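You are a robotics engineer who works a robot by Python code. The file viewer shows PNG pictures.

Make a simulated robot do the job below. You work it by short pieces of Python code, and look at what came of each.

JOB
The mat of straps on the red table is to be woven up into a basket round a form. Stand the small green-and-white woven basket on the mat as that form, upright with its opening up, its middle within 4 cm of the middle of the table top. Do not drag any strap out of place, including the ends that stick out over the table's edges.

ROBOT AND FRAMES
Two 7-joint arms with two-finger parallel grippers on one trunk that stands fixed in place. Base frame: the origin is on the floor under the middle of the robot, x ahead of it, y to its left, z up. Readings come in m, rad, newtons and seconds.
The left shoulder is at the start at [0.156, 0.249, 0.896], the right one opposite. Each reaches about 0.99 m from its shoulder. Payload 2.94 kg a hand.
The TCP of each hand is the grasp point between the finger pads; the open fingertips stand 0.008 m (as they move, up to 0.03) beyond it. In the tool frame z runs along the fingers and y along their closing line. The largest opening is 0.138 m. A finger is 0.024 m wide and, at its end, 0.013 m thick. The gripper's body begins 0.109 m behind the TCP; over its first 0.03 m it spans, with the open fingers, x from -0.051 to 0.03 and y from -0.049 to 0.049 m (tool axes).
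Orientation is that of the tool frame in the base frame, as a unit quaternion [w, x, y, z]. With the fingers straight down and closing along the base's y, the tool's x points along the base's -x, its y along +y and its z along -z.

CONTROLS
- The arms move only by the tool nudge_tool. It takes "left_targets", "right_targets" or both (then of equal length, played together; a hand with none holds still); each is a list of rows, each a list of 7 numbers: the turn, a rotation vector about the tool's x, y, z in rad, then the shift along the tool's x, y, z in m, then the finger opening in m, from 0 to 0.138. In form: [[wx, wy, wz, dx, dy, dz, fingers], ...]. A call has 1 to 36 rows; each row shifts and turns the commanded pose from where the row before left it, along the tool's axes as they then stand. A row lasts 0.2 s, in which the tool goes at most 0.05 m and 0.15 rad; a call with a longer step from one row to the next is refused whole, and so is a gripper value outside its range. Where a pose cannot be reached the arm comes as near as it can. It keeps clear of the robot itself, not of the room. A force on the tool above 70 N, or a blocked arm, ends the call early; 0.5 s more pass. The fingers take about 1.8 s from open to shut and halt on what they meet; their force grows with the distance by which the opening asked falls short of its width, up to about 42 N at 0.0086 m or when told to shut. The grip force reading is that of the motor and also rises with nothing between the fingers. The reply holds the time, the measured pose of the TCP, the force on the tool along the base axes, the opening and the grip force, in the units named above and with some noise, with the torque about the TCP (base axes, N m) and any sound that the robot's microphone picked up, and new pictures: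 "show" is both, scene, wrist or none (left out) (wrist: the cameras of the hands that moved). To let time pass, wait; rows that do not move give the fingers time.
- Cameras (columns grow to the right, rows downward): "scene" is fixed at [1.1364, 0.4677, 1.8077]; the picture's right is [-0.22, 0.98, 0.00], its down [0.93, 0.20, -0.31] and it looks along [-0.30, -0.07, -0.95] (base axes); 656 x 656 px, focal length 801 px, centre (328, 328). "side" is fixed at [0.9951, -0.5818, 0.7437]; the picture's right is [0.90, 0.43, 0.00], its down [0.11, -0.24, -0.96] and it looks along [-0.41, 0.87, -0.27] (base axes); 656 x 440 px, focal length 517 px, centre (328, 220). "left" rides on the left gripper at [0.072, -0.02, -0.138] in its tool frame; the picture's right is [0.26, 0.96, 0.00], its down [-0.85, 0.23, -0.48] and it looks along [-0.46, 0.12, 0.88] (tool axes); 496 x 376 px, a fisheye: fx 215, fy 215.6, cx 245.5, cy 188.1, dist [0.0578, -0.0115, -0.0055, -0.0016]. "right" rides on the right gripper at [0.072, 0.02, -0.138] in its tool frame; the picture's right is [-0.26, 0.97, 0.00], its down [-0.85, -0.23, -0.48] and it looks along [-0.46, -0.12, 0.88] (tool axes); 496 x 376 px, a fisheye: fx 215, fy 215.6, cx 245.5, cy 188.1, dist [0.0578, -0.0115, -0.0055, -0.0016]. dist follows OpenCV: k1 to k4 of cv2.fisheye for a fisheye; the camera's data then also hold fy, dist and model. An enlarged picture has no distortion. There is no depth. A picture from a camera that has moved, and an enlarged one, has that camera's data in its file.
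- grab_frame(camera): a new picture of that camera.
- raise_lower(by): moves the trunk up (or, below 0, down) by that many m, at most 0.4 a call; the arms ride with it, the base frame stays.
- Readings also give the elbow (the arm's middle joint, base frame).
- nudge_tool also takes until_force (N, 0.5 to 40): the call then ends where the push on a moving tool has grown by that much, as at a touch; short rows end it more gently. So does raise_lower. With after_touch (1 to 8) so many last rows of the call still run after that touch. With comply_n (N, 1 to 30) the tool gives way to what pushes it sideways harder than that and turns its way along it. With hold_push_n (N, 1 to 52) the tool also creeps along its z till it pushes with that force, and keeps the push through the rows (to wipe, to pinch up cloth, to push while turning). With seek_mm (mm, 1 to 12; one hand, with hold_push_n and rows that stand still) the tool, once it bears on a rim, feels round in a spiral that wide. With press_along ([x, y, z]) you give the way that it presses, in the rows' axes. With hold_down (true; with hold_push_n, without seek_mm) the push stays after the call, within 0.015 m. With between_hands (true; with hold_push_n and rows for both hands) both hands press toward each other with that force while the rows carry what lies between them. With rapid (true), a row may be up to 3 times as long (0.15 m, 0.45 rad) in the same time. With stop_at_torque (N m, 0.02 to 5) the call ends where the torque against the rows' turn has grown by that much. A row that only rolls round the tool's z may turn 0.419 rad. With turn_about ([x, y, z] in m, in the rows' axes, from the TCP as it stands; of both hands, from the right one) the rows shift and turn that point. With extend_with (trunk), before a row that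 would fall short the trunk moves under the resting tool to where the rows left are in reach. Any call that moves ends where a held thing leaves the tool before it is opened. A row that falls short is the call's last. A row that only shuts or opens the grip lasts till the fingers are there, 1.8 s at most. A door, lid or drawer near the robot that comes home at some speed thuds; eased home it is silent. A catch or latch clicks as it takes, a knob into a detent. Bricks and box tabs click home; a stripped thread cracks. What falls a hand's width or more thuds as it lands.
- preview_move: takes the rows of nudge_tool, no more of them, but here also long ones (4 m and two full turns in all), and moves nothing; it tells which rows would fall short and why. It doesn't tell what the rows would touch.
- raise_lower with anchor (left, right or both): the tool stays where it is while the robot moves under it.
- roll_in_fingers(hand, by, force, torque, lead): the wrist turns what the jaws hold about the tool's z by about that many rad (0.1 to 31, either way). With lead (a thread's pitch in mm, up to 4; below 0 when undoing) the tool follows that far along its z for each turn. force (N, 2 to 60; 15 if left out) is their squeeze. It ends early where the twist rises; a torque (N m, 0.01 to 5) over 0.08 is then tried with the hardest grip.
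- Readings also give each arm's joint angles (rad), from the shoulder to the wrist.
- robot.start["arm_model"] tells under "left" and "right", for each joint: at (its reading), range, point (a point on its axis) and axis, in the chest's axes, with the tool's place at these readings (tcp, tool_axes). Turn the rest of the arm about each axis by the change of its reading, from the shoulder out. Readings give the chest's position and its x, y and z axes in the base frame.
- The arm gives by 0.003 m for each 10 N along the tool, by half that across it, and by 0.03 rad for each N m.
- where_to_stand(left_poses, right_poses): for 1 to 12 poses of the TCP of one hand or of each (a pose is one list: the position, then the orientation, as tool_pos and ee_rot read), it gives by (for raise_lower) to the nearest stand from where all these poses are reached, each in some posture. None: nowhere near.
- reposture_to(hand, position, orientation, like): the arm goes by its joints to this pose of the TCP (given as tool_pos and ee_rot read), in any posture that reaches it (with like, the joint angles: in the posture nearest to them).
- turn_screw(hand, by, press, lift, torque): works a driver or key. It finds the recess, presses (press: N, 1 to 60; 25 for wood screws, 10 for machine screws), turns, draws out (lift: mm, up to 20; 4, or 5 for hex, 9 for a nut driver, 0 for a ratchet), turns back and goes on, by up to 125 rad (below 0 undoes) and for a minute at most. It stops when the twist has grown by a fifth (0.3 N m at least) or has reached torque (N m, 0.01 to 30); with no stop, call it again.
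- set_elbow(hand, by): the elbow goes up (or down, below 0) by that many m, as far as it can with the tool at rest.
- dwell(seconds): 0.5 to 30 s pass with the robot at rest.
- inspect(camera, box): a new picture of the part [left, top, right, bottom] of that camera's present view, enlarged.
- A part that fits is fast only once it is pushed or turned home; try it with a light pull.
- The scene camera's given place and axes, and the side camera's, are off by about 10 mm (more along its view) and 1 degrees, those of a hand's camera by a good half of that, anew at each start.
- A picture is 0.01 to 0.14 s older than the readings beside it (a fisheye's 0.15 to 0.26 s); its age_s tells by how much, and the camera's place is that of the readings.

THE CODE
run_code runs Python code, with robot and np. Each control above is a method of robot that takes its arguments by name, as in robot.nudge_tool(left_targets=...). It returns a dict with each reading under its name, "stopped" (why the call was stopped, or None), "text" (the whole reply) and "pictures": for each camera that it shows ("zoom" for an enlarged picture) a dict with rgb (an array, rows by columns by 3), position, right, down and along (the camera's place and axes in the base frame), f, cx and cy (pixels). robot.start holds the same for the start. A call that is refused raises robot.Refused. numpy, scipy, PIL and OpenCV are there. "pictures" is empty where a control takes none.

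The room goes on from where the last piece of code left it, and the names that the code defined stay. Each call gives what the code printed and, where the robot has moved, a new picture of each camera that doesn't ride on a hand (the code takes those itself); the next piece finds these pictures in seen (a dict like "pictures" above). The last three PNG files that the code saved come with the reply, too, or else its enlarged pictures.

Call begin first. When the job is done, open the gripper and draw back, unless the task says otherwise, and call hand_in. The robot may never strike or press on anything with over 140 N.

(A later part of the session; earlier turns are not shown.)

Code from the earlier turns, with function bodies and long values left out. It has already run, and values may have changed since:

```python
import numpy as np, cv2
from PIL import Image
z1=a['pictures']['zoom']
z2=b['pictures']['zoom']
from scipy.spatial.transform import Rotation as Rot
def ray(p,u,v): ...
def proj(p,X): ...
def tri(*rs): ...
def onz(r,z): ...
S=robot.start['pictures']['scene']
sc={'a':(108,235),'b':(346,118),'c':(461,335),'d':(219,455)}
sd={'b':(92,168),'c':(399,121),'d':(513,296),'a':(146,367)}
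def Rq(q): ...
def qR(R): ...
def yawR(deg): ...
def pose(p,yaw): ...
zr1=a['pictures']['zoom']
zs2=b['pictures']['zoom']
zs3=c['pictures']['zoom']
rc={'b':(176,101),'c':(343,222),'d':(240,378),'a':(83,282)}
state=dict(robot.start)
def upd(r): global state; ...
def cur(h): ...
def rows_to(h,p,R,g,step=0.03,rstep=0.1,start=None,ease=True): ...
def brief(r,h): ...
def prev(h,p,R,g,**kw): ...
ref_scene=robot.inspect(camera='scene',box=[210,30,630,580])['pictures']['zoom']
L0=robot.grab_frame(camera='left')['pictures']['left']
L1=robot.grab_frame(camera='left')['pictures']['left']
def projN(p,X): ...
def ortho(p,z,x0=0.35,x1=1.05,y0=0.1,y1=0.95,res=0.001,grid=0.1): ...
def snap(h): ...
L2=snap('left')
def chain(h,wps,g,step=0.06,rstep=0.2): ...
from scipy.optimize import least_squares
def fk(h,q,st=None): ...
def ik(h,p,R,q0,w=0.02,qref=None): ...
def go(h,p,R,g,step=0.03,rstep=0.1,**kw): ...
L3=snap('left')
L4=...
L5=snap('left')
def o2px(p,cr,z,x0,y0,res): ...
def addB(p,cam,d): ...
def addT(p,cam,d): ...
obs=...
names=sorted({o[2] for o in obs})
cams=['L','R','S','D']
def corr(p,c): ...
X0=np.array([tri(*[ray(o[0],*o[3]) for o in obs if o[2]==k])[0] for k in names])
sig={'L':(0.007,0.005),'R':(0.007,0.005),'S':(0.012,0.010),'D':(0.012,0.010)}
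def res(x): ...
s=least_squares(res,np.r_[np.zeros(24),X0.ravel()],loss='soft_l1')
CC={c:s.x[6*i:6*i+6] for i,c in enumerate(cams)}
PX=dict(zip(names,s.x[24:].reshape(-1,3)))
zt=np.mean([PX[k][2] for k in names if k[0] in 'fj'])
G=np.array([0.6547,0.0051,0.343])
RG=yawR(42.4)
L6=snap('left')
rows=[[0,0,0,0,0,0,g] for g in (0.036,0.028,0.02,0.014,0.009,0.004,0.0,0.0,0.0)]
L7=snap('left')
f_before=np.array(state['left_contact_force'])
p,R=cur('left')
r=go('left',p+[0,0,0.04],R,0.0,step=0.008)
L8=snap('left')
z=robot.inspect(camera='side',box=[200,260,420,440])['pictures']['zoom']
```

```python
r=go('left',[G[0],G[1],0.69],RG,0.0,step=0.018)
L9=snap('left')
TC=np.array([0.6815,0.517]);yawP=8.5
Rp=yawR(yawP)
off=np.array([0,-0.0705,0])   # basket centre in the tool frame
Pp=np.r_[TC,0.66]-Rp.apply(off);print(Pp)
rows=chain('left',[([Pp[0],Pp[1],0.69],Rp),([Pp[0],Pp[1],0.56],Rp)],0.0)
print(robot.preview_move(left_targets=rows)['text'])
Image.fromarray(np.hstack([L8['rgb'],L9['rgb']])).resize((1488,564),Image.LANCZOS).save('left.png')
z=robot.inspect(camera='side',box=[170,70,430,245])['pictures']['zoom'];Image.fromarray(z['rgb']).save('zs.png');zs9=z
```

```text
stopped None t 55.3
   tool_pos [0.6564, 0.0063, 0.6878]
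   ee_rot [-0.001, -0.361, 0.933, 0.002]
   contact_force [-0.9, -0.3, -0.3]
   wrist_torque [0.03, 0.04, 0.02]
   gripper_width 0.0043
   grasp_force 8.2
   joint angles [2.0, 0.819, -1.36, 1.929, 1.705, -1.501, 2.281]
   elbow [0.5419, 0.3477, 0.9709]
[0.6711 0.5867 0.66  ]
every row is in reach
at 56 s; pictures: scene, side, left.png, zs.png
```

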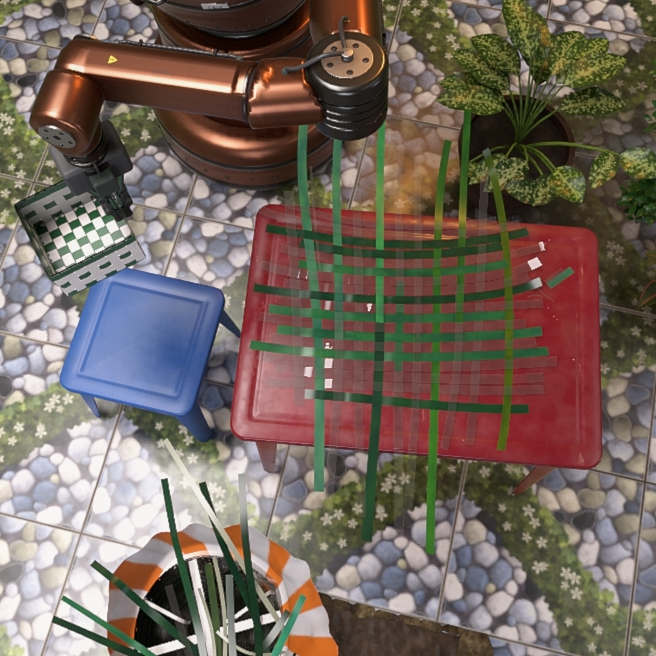

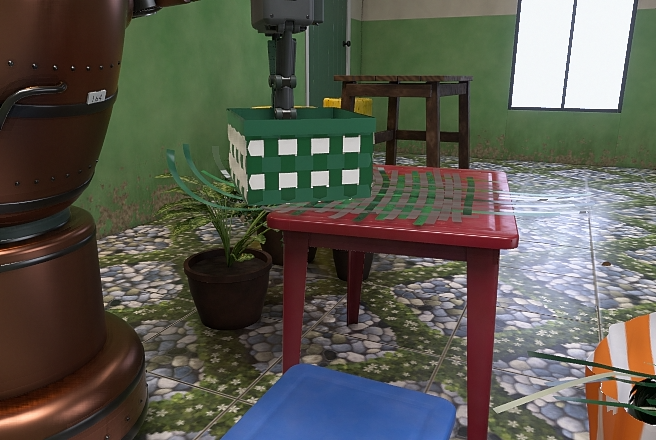

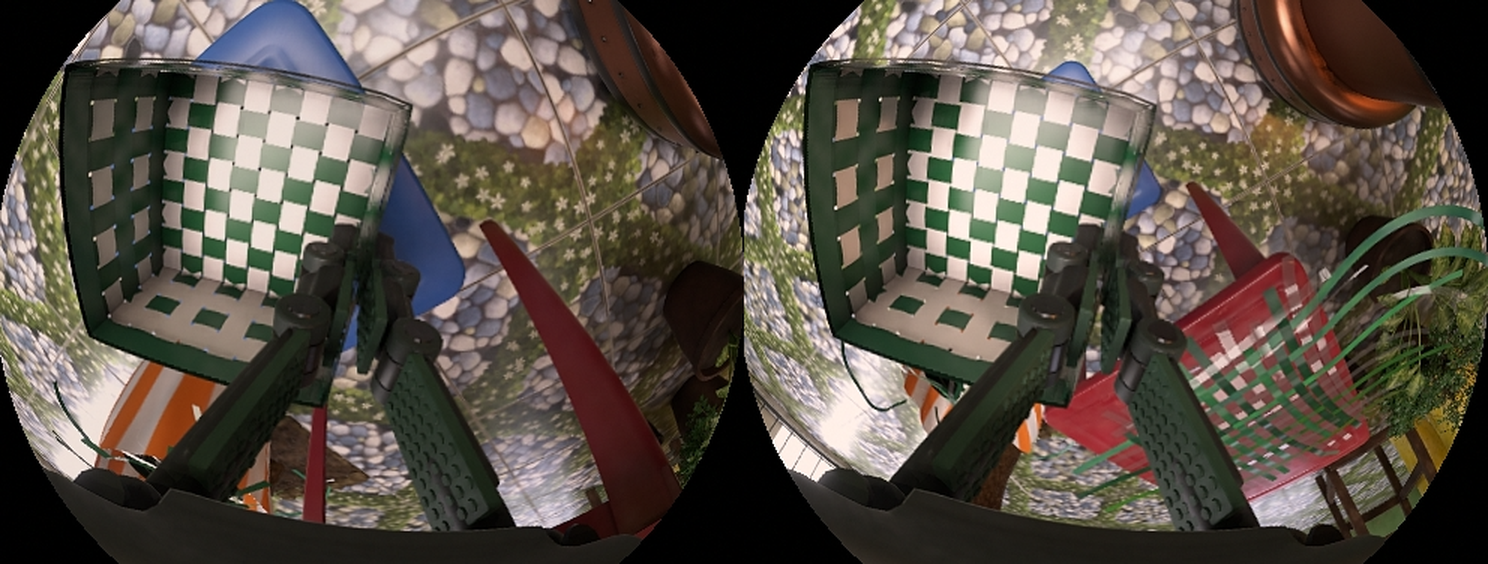

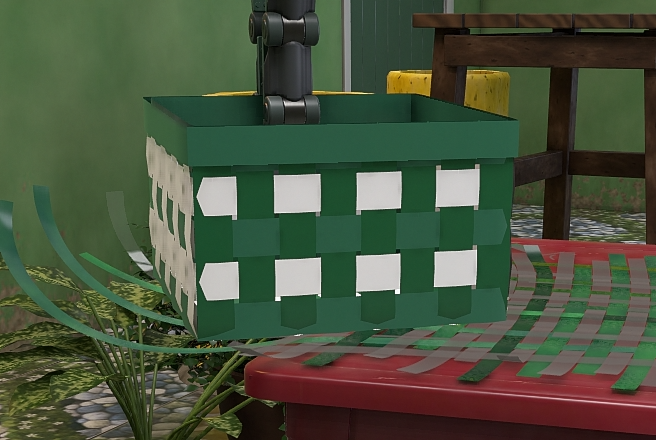

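```python
p,R=cur('left');pD=corr(zs9,CC['D'])
for k,uv in (('a',(186,126)),('d',(518,120)),('b',(144,97)),('c',(419,94)),('a',(198,341)),('d',(509,320))):
    X=PX[k]+(p-G);r_=tri(ray(pD,*uv),(X,np.array([0,0,1.])));print(k,r_[0]-p,r_[1][0])
mid=np.array([(p[0]+Pp[0])/2+0.01,(p[1]+Pp[1])/2,0.69])
r=go('left',mid,yawR(25),0.0,step=0.02)
if not r['stopped']:
    r=go('left',[Pp[0],Pp[1],0.68],Rp,0.0,step=0.02)
L10=snap('left')
Image.fromarray(L10['rgb']).resize((992,752),Image.LANCZOS).save('left.png')
```

```text
a [ 0.0412 -0.153   0.0137] 0.001727568140564251
d [ 0.1451 -0.0574  0.0141] 0.0012483263119326573
b [-0.0535 -0.0489  0.0164] 0.0017423596640132293
c [0.0513 0.0474 0.0167] 0.0008821055215298852
a [ 0.042  -0.1524 -0.0738] 0.0007348130563349721
d [ 0.1447 -0.0576 -0.0735] 0.0017170499139416088
stopped None t 60.5
   tool_pos [0.6715, 0.297, 0.6926]
   ee_rot [-0.001, -0.216, 0.976, -0.003]
   contact_force [0.0, 0.7, -1.5]
   wrist_torque [0.02, 0.04, 0.02]
   gripper_width 0.0043
   grasp_force 8.9
   joint angles [1.792, 1.422, -1.321, 2.018, 1.723, -1.468, 1.435]
   elbow [0.4062, 0.5369, 0.9739]
stopped None t 64.4
   tool_pos [0.6705, 0.5847, 0.6789]
   ee_rot [0.004, -0.073, 0.997, 0.0]
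   contact_force [-0.5, 0.3, 0.4]
   wrist_torque [0.08, -0.03, 0.04]
   gripper_width 0.0043
   grasp_force 8.2
   joint angles [1.555, 1.679, -1.276, 1.585, 1.768, -1.412, 0.421]
   elbow [0.3128, 0.5896, 0.981]
at 65 s; pictures: scene, side, left.png
```

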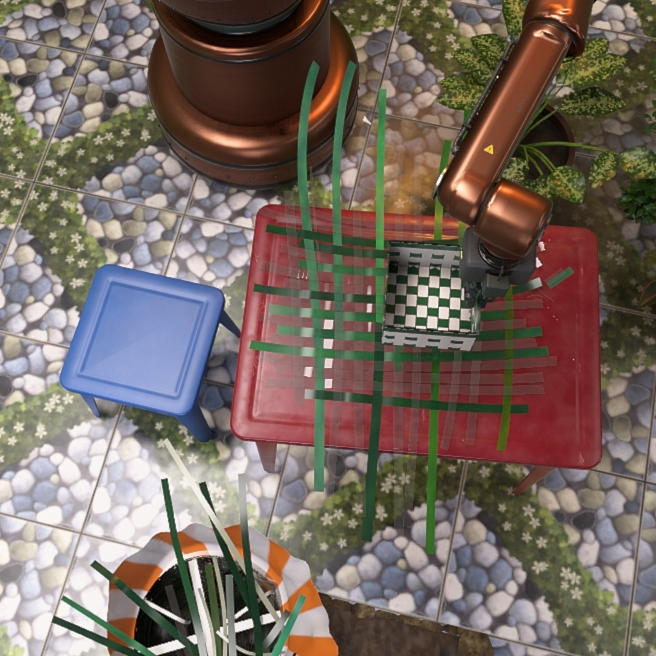

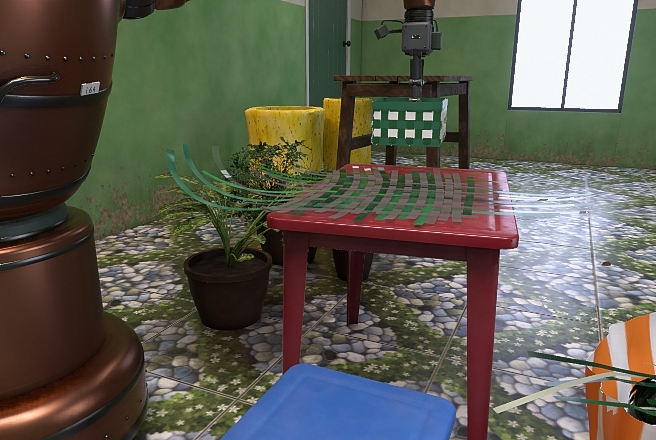

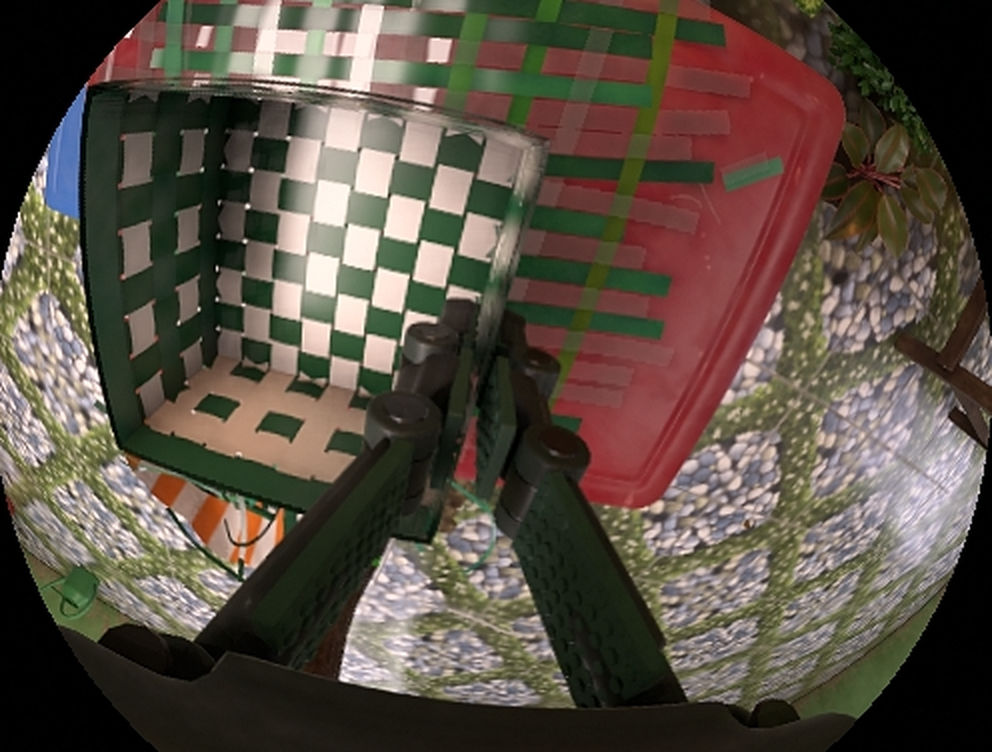

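```python
r=go('left',[Pp[0],Pp[1],0.60],Rp,0.0,step=0.012)
L11=snap('left');brief(state,'left')
z=robot.inspect(camera='side',box=[330,110,490,230])['pictures']['zoom'];Image.fromarray(z['rgb']).save('zs.png')
Sx=robot.grab_frame(camera='scene')['pictures']['scene']
im=ortho(corr(Sx,CC['S']),state['left_tool_pos'][2]+0.014)
cv2.drawMarker(im,(int((TC[1]-0.1)*1000),int((TC[0]-0.35)*1000)),(255,0,255),0,30,2)
Image.fromarray(im).save('oS.png')
```

```text
stopped None t 67.3
   tool_pos [0.6719, 0.5861, 0.5994]
   ee_rot [0.0, -0.072, 0.997, 0.0]
   contact_force [0.2, 0.2, -1.3]
   wrist_torque [0.05, -0.01, 0.0]
   gripper_width 0.0043
   grasp_force 8.5
   joint angles [1.433, 1.614, -1.306, 1.562, 1.726, -1.269, 0.426]
   elbow [0.3258, 0.582, 0.9557]
stopped None t 67.8
   tool_pos [0.6718, 0.5862, 0.5996]
   ee_rot [0.0, -0.072, 0.997, 0.0]
   contact_force [0.2, 0.4, -0.1]
   wrist_torque [0.04, -0.03, 0.0]
   gripper_width 0.0043
   grasp_force 8.9
   joint angles [1.433, 1.616, -1.306, 1.562, 1.726, -1.269, 0.426]
   elbow [0.3258, 0.582, 0.9557]
at 68 s; pictures: scene, side, zs.png, oS.png
```

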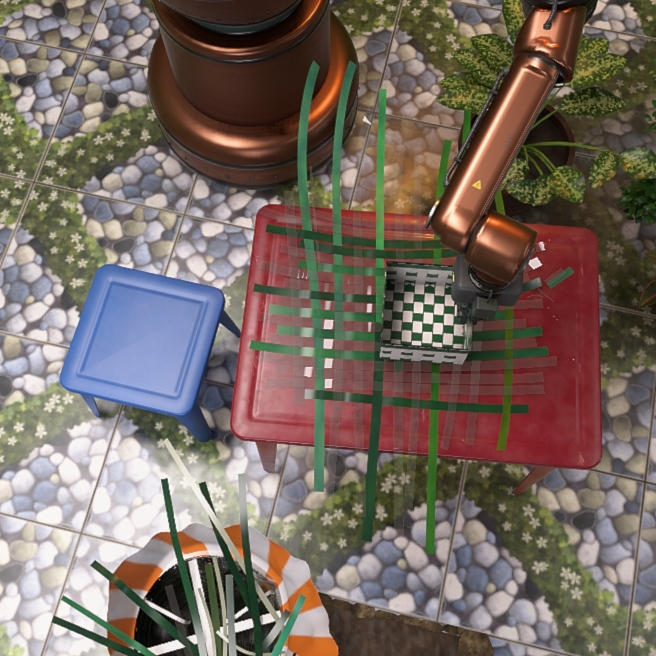

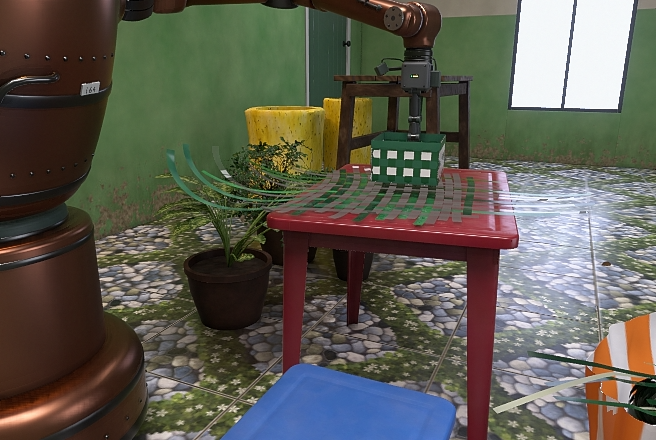

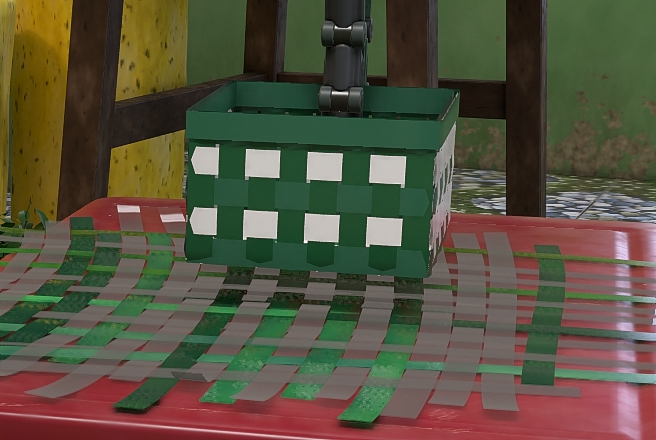

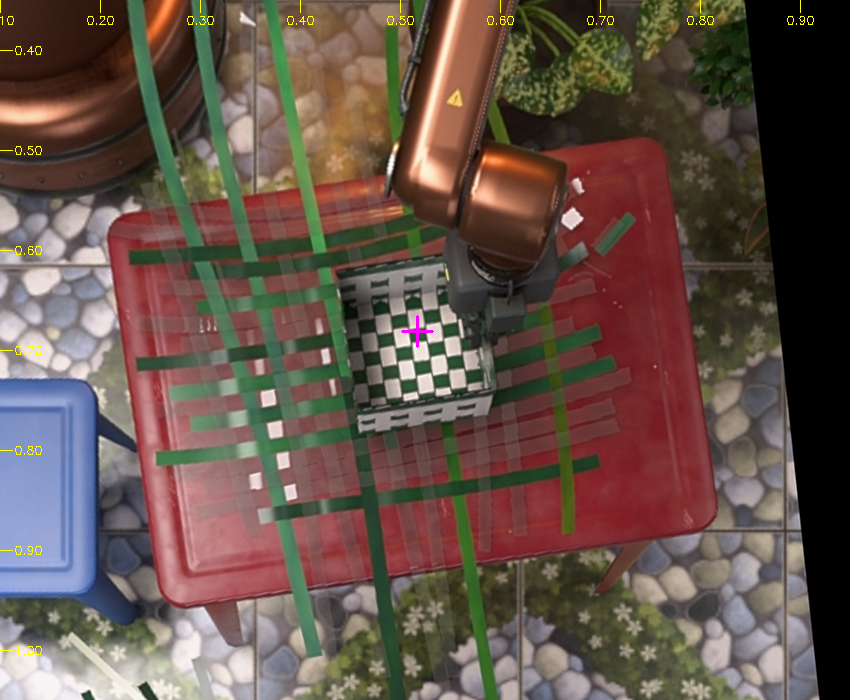

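```python
rows=[[0,0,0,0,0,0.0015,0.0]]*20
r=upd(robot.nudge_tool(left_targets=rows,until_force=2.5));brief(r,'left')
L12=snap('left');brief(state,'left')
z=robot.inspect(camera='side',box=[330,110,490,230])['pictures']['zoom'];Image.fromarray(z['rgb']).save('zs.png')
Image.fromarray(np.hstack([L11['rgb'],L12['rgb']])).resize((1488,564),Image.LANCZOS).save('left.png')
```

```text
stopped stopped in row 20 (left hand): the force on the tool changed by as much as was asked; the commanded pose now lies on the row's line, as far along as the tool got t 72.4
   tool_pos [0.6725, 0.5863, 0.5735]
   ee_rot [-0.002, -0.074, 0.997, -0.001]
   contact_force [0.7, 0.3, -0.7]
   wrist_torque [-0.02, 0.02, -0.01]
   gripper_width 0.0043
   grasp_force 8.3
   joint angles [1.395, 1.587, -1.311, 1.541, 1.712, -1.227, 0.424]
   elbow [0.3331, 0.5817, 0.9444]
stopped None t 72.9
   tool_pos [0.6722, 0.5862, 0.5733]
   ee_rot [-0.001, -0.074, 0.997, -0.001]
   contact_force [-0.2, 1.3, 0.4]
   wrist_torque [0.02, -0.02, 0.0]
   gripper_width 0.0043
   grasp_force 8.5
   joint angles [1.393, 1.588, -1.311, 1.543, 1.71, -1.225, 0.426]
   elbow [0.3331, 0.5817, 0.9444]
at 73 s; pictures: scene, side, zs.png, left.png
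```

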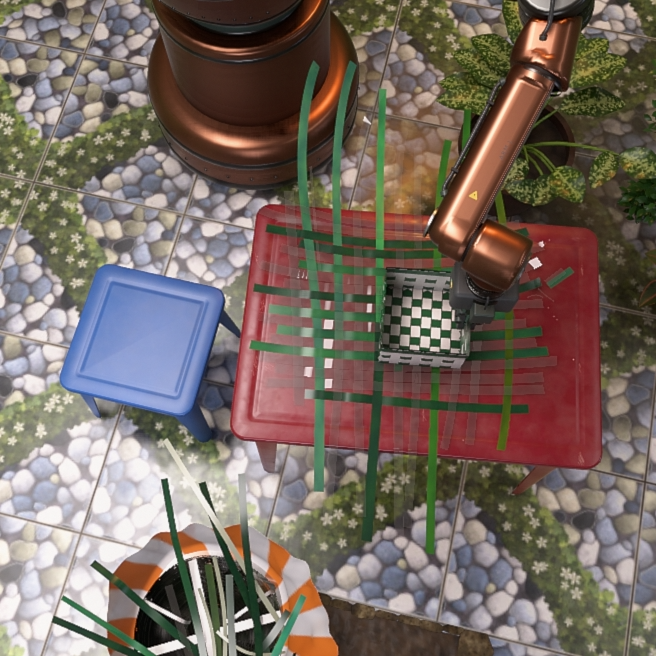

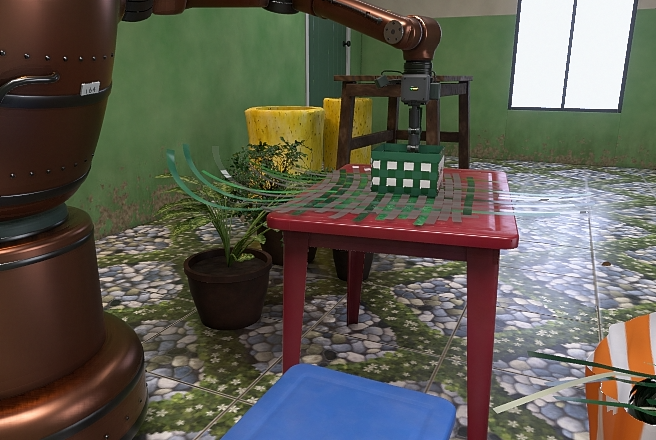

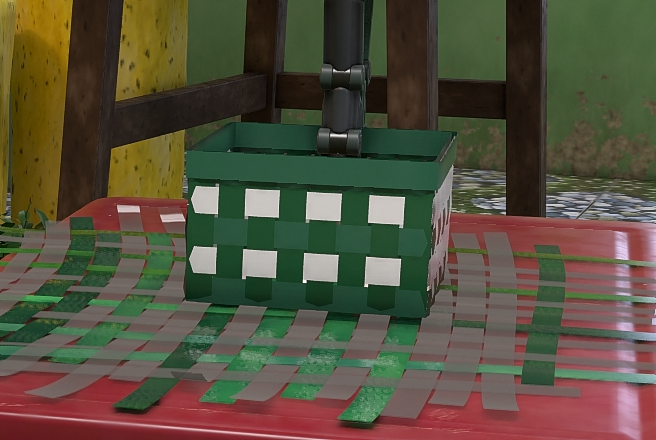

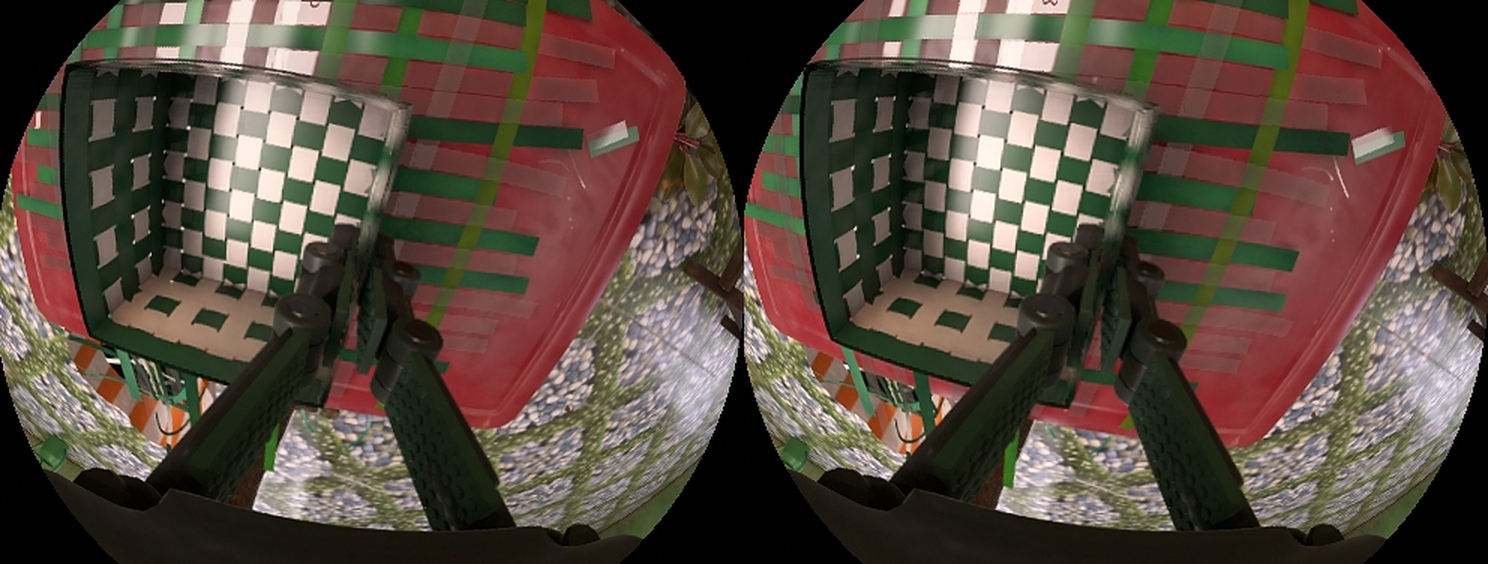

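```python
rows=[[0,0,0,0,0,0,g] for g in (0.008,0.014,0.022,0.032,0.045,0.045)]
r=upd(robot.nudge_tool(left_targets=rows));brief(r,'left')
L13=snap('left')
p,R=cur('left')
r=go('left',p+[0,0,0.08],R,0.045,step=0.01)
L14=snap('left')
z=robot.inspect(camera='side',box=[330,110,490,230])['pictures']['zoom'];Image.fromarray(z['rgb']).save('zs.png')
Image.fromarray(np.hstack([L13['rgb'],L14['rgb']])).resize((1488,564),Image.LANCZOS).save('left.png')
```

```text
stopped None t 75.2
   tool_pos [0.6719, 0.5867, 0.573]
   ee_rot [-0.003, -0.074, 0.997, -0.002]
   contact_force [-0.9, -0.5, -0.2]
   wrist_torque [-0.01, 0.01, -0.01]
   gripper_width 0.0452
   grasp_force 0.1
   joint angles [1.393, 1.587, -1.311, 1.541, 1.712, -1.229, 0.426]
   elbow [0.3331, 0.5817, 0.9444]
stopped None t 78.2
   tool_pos [0.672, 0.5864, 0.6534]
   ee_rot [-0.003, -0.074, 0.997, -0.002]
   contact_force [0.5, 0.2, -0.1]
   wrist_torque [0.0, -0.01, -0.01]
   gripper_width 0.0452
   grasp_force 0.2
   joint angles [1.475, 1.651, -1.232, 1.567, 1.749, -1.388, 0.421]
   elbow [0.3185, 0.5862, 0.9707]
at 79 s; pictures: scene, side, zs.png, left.png
```

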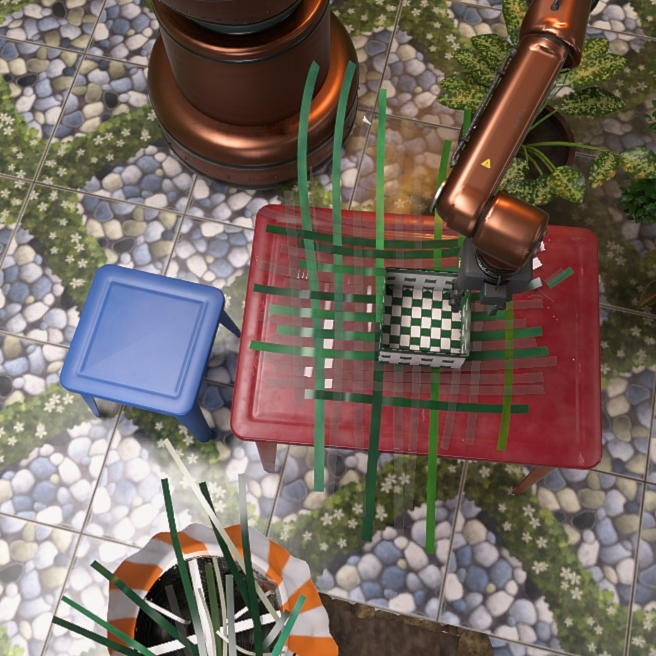

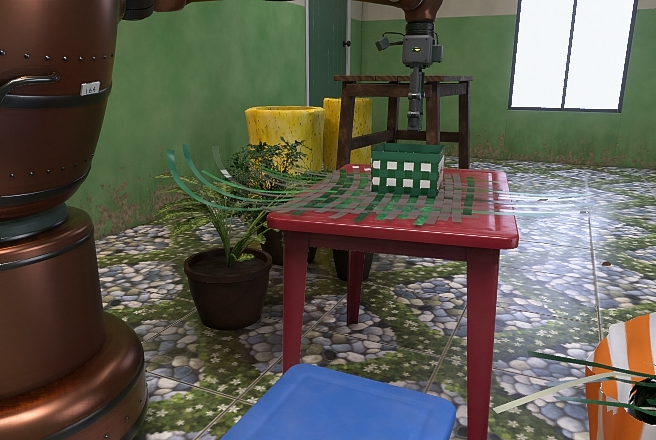

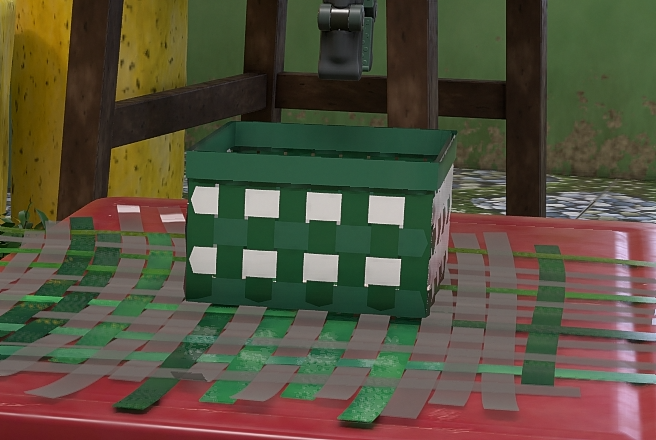

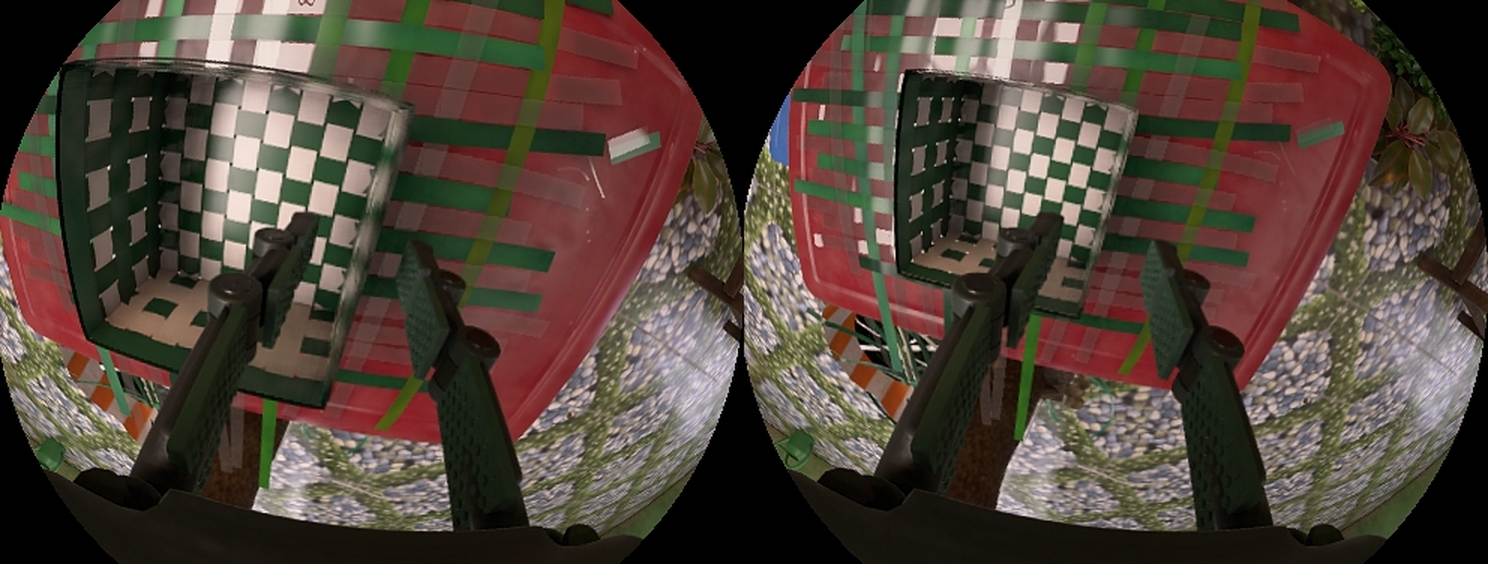

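```python
p,R=cur('left')
rows=chain('left',[([p[0],p[1],0.78],R),([0.52,0.54,0.84],R)],0.138)
pv=robot.preview_move(left_targets=rows)['text'];print(pv)
r=go('left',[p[0],p[1],0.78],R,0.138,step=0.025)
if 'every row' in pv: r=go('left',[0.52,0.54,0.84],R,0.138,step=0.025)
robot.dwell(seconds=2)
fin=robot.inspect(camera='scene',box=[210,30,630,580])['pictures']['zoom']
Image.fromarray(np.hstack([ref_scene['rgb'],fin['rgb']])).save('cmp.png')
zf=robot.inspect(camera='scene',box=[210,160,630,580])['pictures']['zoom']
a=ortho(corr(zf,CC['S']),0.497);b=ortho(corr(zf,CC['S']),0.587)[231:431,317:517]
b=cv2.resize(b,(700,700),interpolation=cv2.INTER_CUBIC);b=np.ascontiguousarray(b)
cv2.drawMarker(b,(350,352),(255,0,255),0,30,2);cv2.circle(b,(350,352),140,(255,0,255),1)
Image.fromarray(np.hstack([a,b])).save('fin.png')
z=robot.inspect(camera='side',box=[140,110,400,270])['pictures']['zoom']
Image.fromarray(np.vstack([zs2['rgb'],z['rgb']])).save('cmp2.png')
```

```text
every row is in reach
stopped None t 81.1
   tool_pos [0.673, 0.5867, 0.7804]
   ee_rot [-0.001, -0.074, 0.997, -0.001]
   contact_force [0.4, 0.1, 0.9]
   wrist_torque [0.02, 0.01, 0.01]
   gripper_width 0.1378
   grasp_force 0.1
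   joint angles [1.689, 1.682, -1.175, 1.51, 1.792, -1.662, 0.405]
   elbow [0.3161, 0.5818, 0.9993]
stopped None t 83.4
   tool_pos [0.5187, 0.5389, 0.8403]
   ee_rot [-0.003, -0.075, 0.997, -0.001]
   contact_force [-0.2, 0.3, 1.1]
   wrist_torque [0.01, -0.02, 0.02]
   gripper_width 0.1378
   grasp_force 0.0
   joint angles [1.695, 2.091, -1.061, 2.028, 2.007, -1.691, 0.572]
   elbow [0.1705, 0.5925, 1.0442]
at 85 s; pictures: scene, side, cmp.png, fin.png, cmp2.png
```

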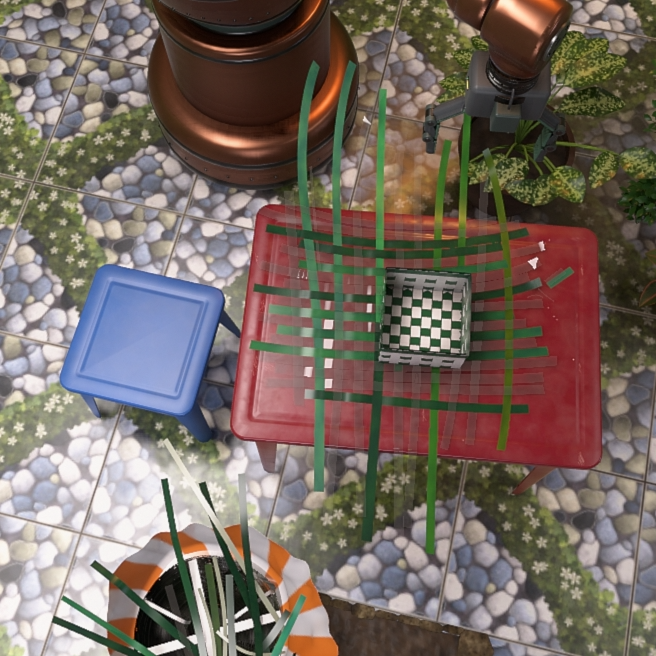

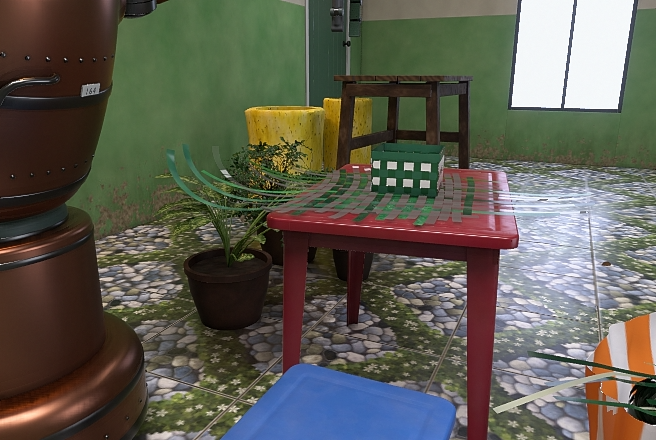

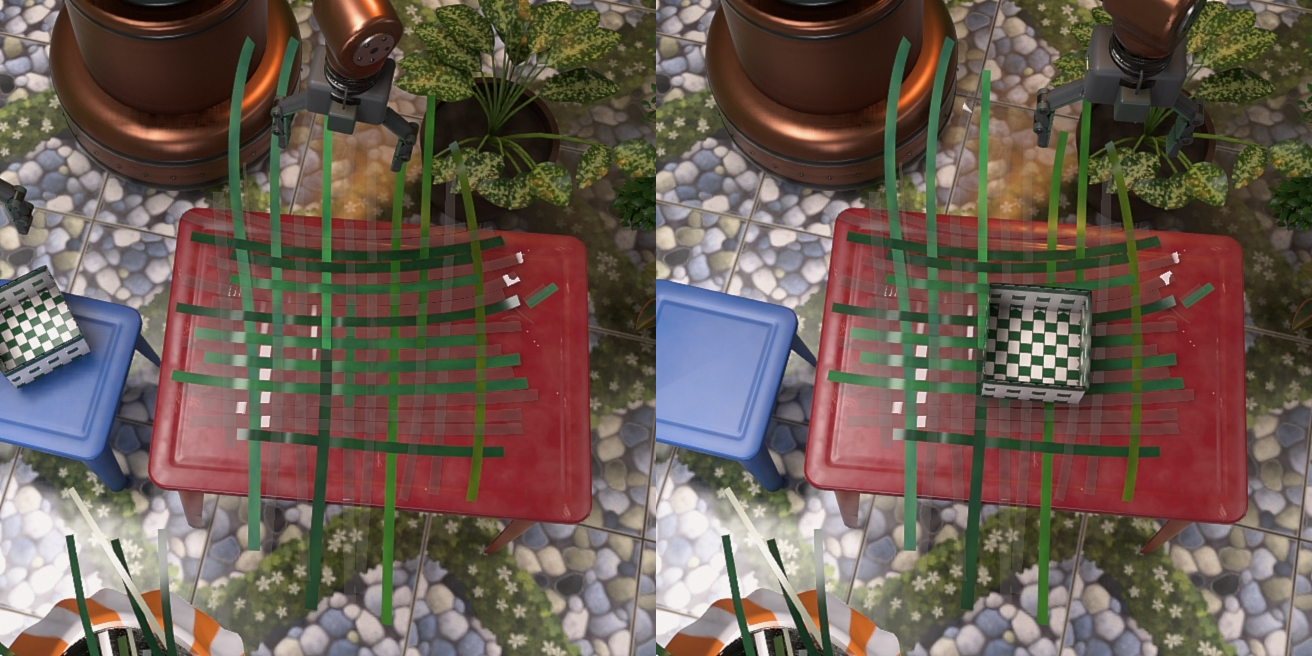

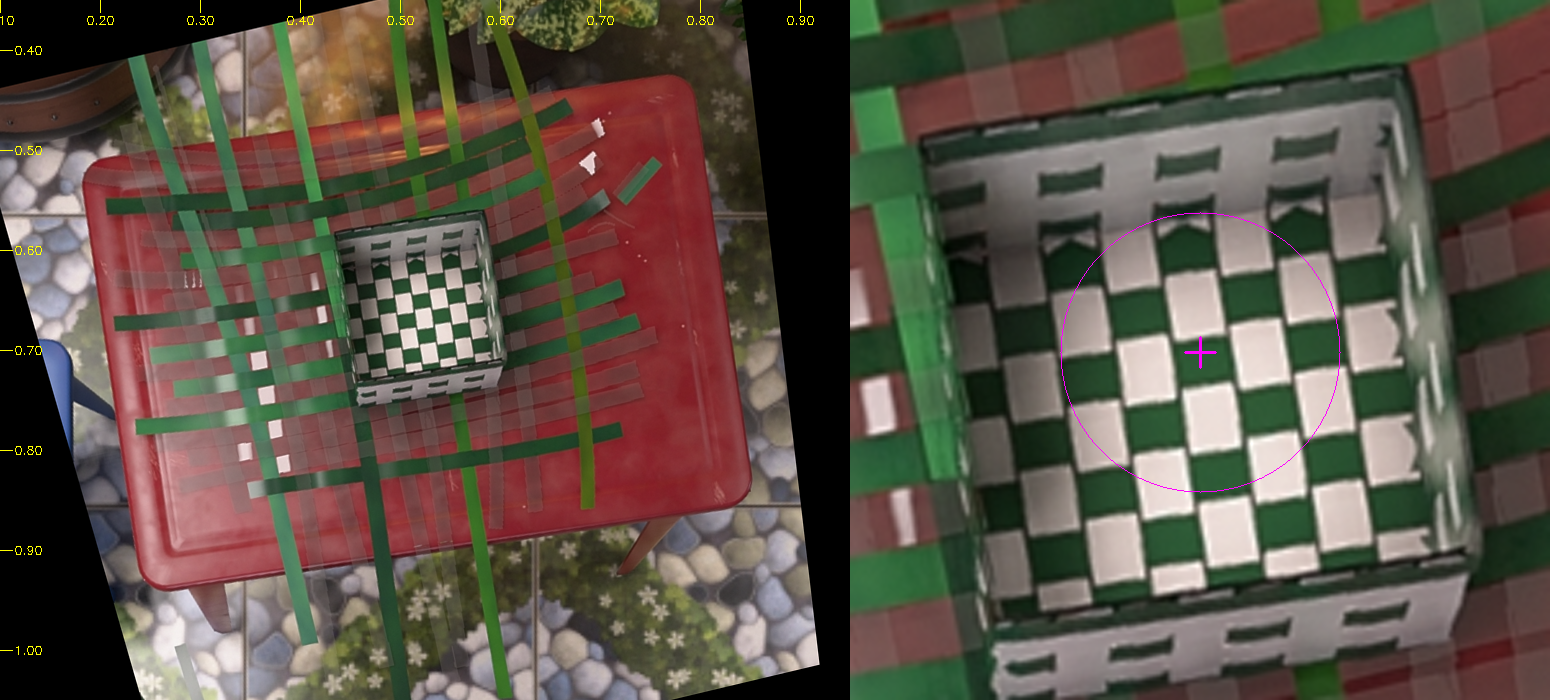

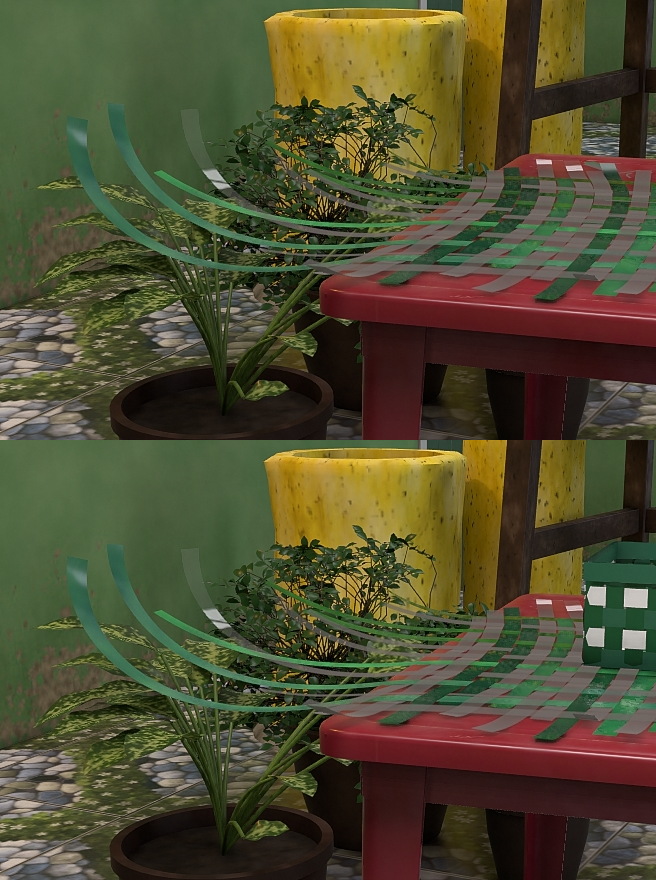

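Request:
hand_in()

```text
Handed in.
```

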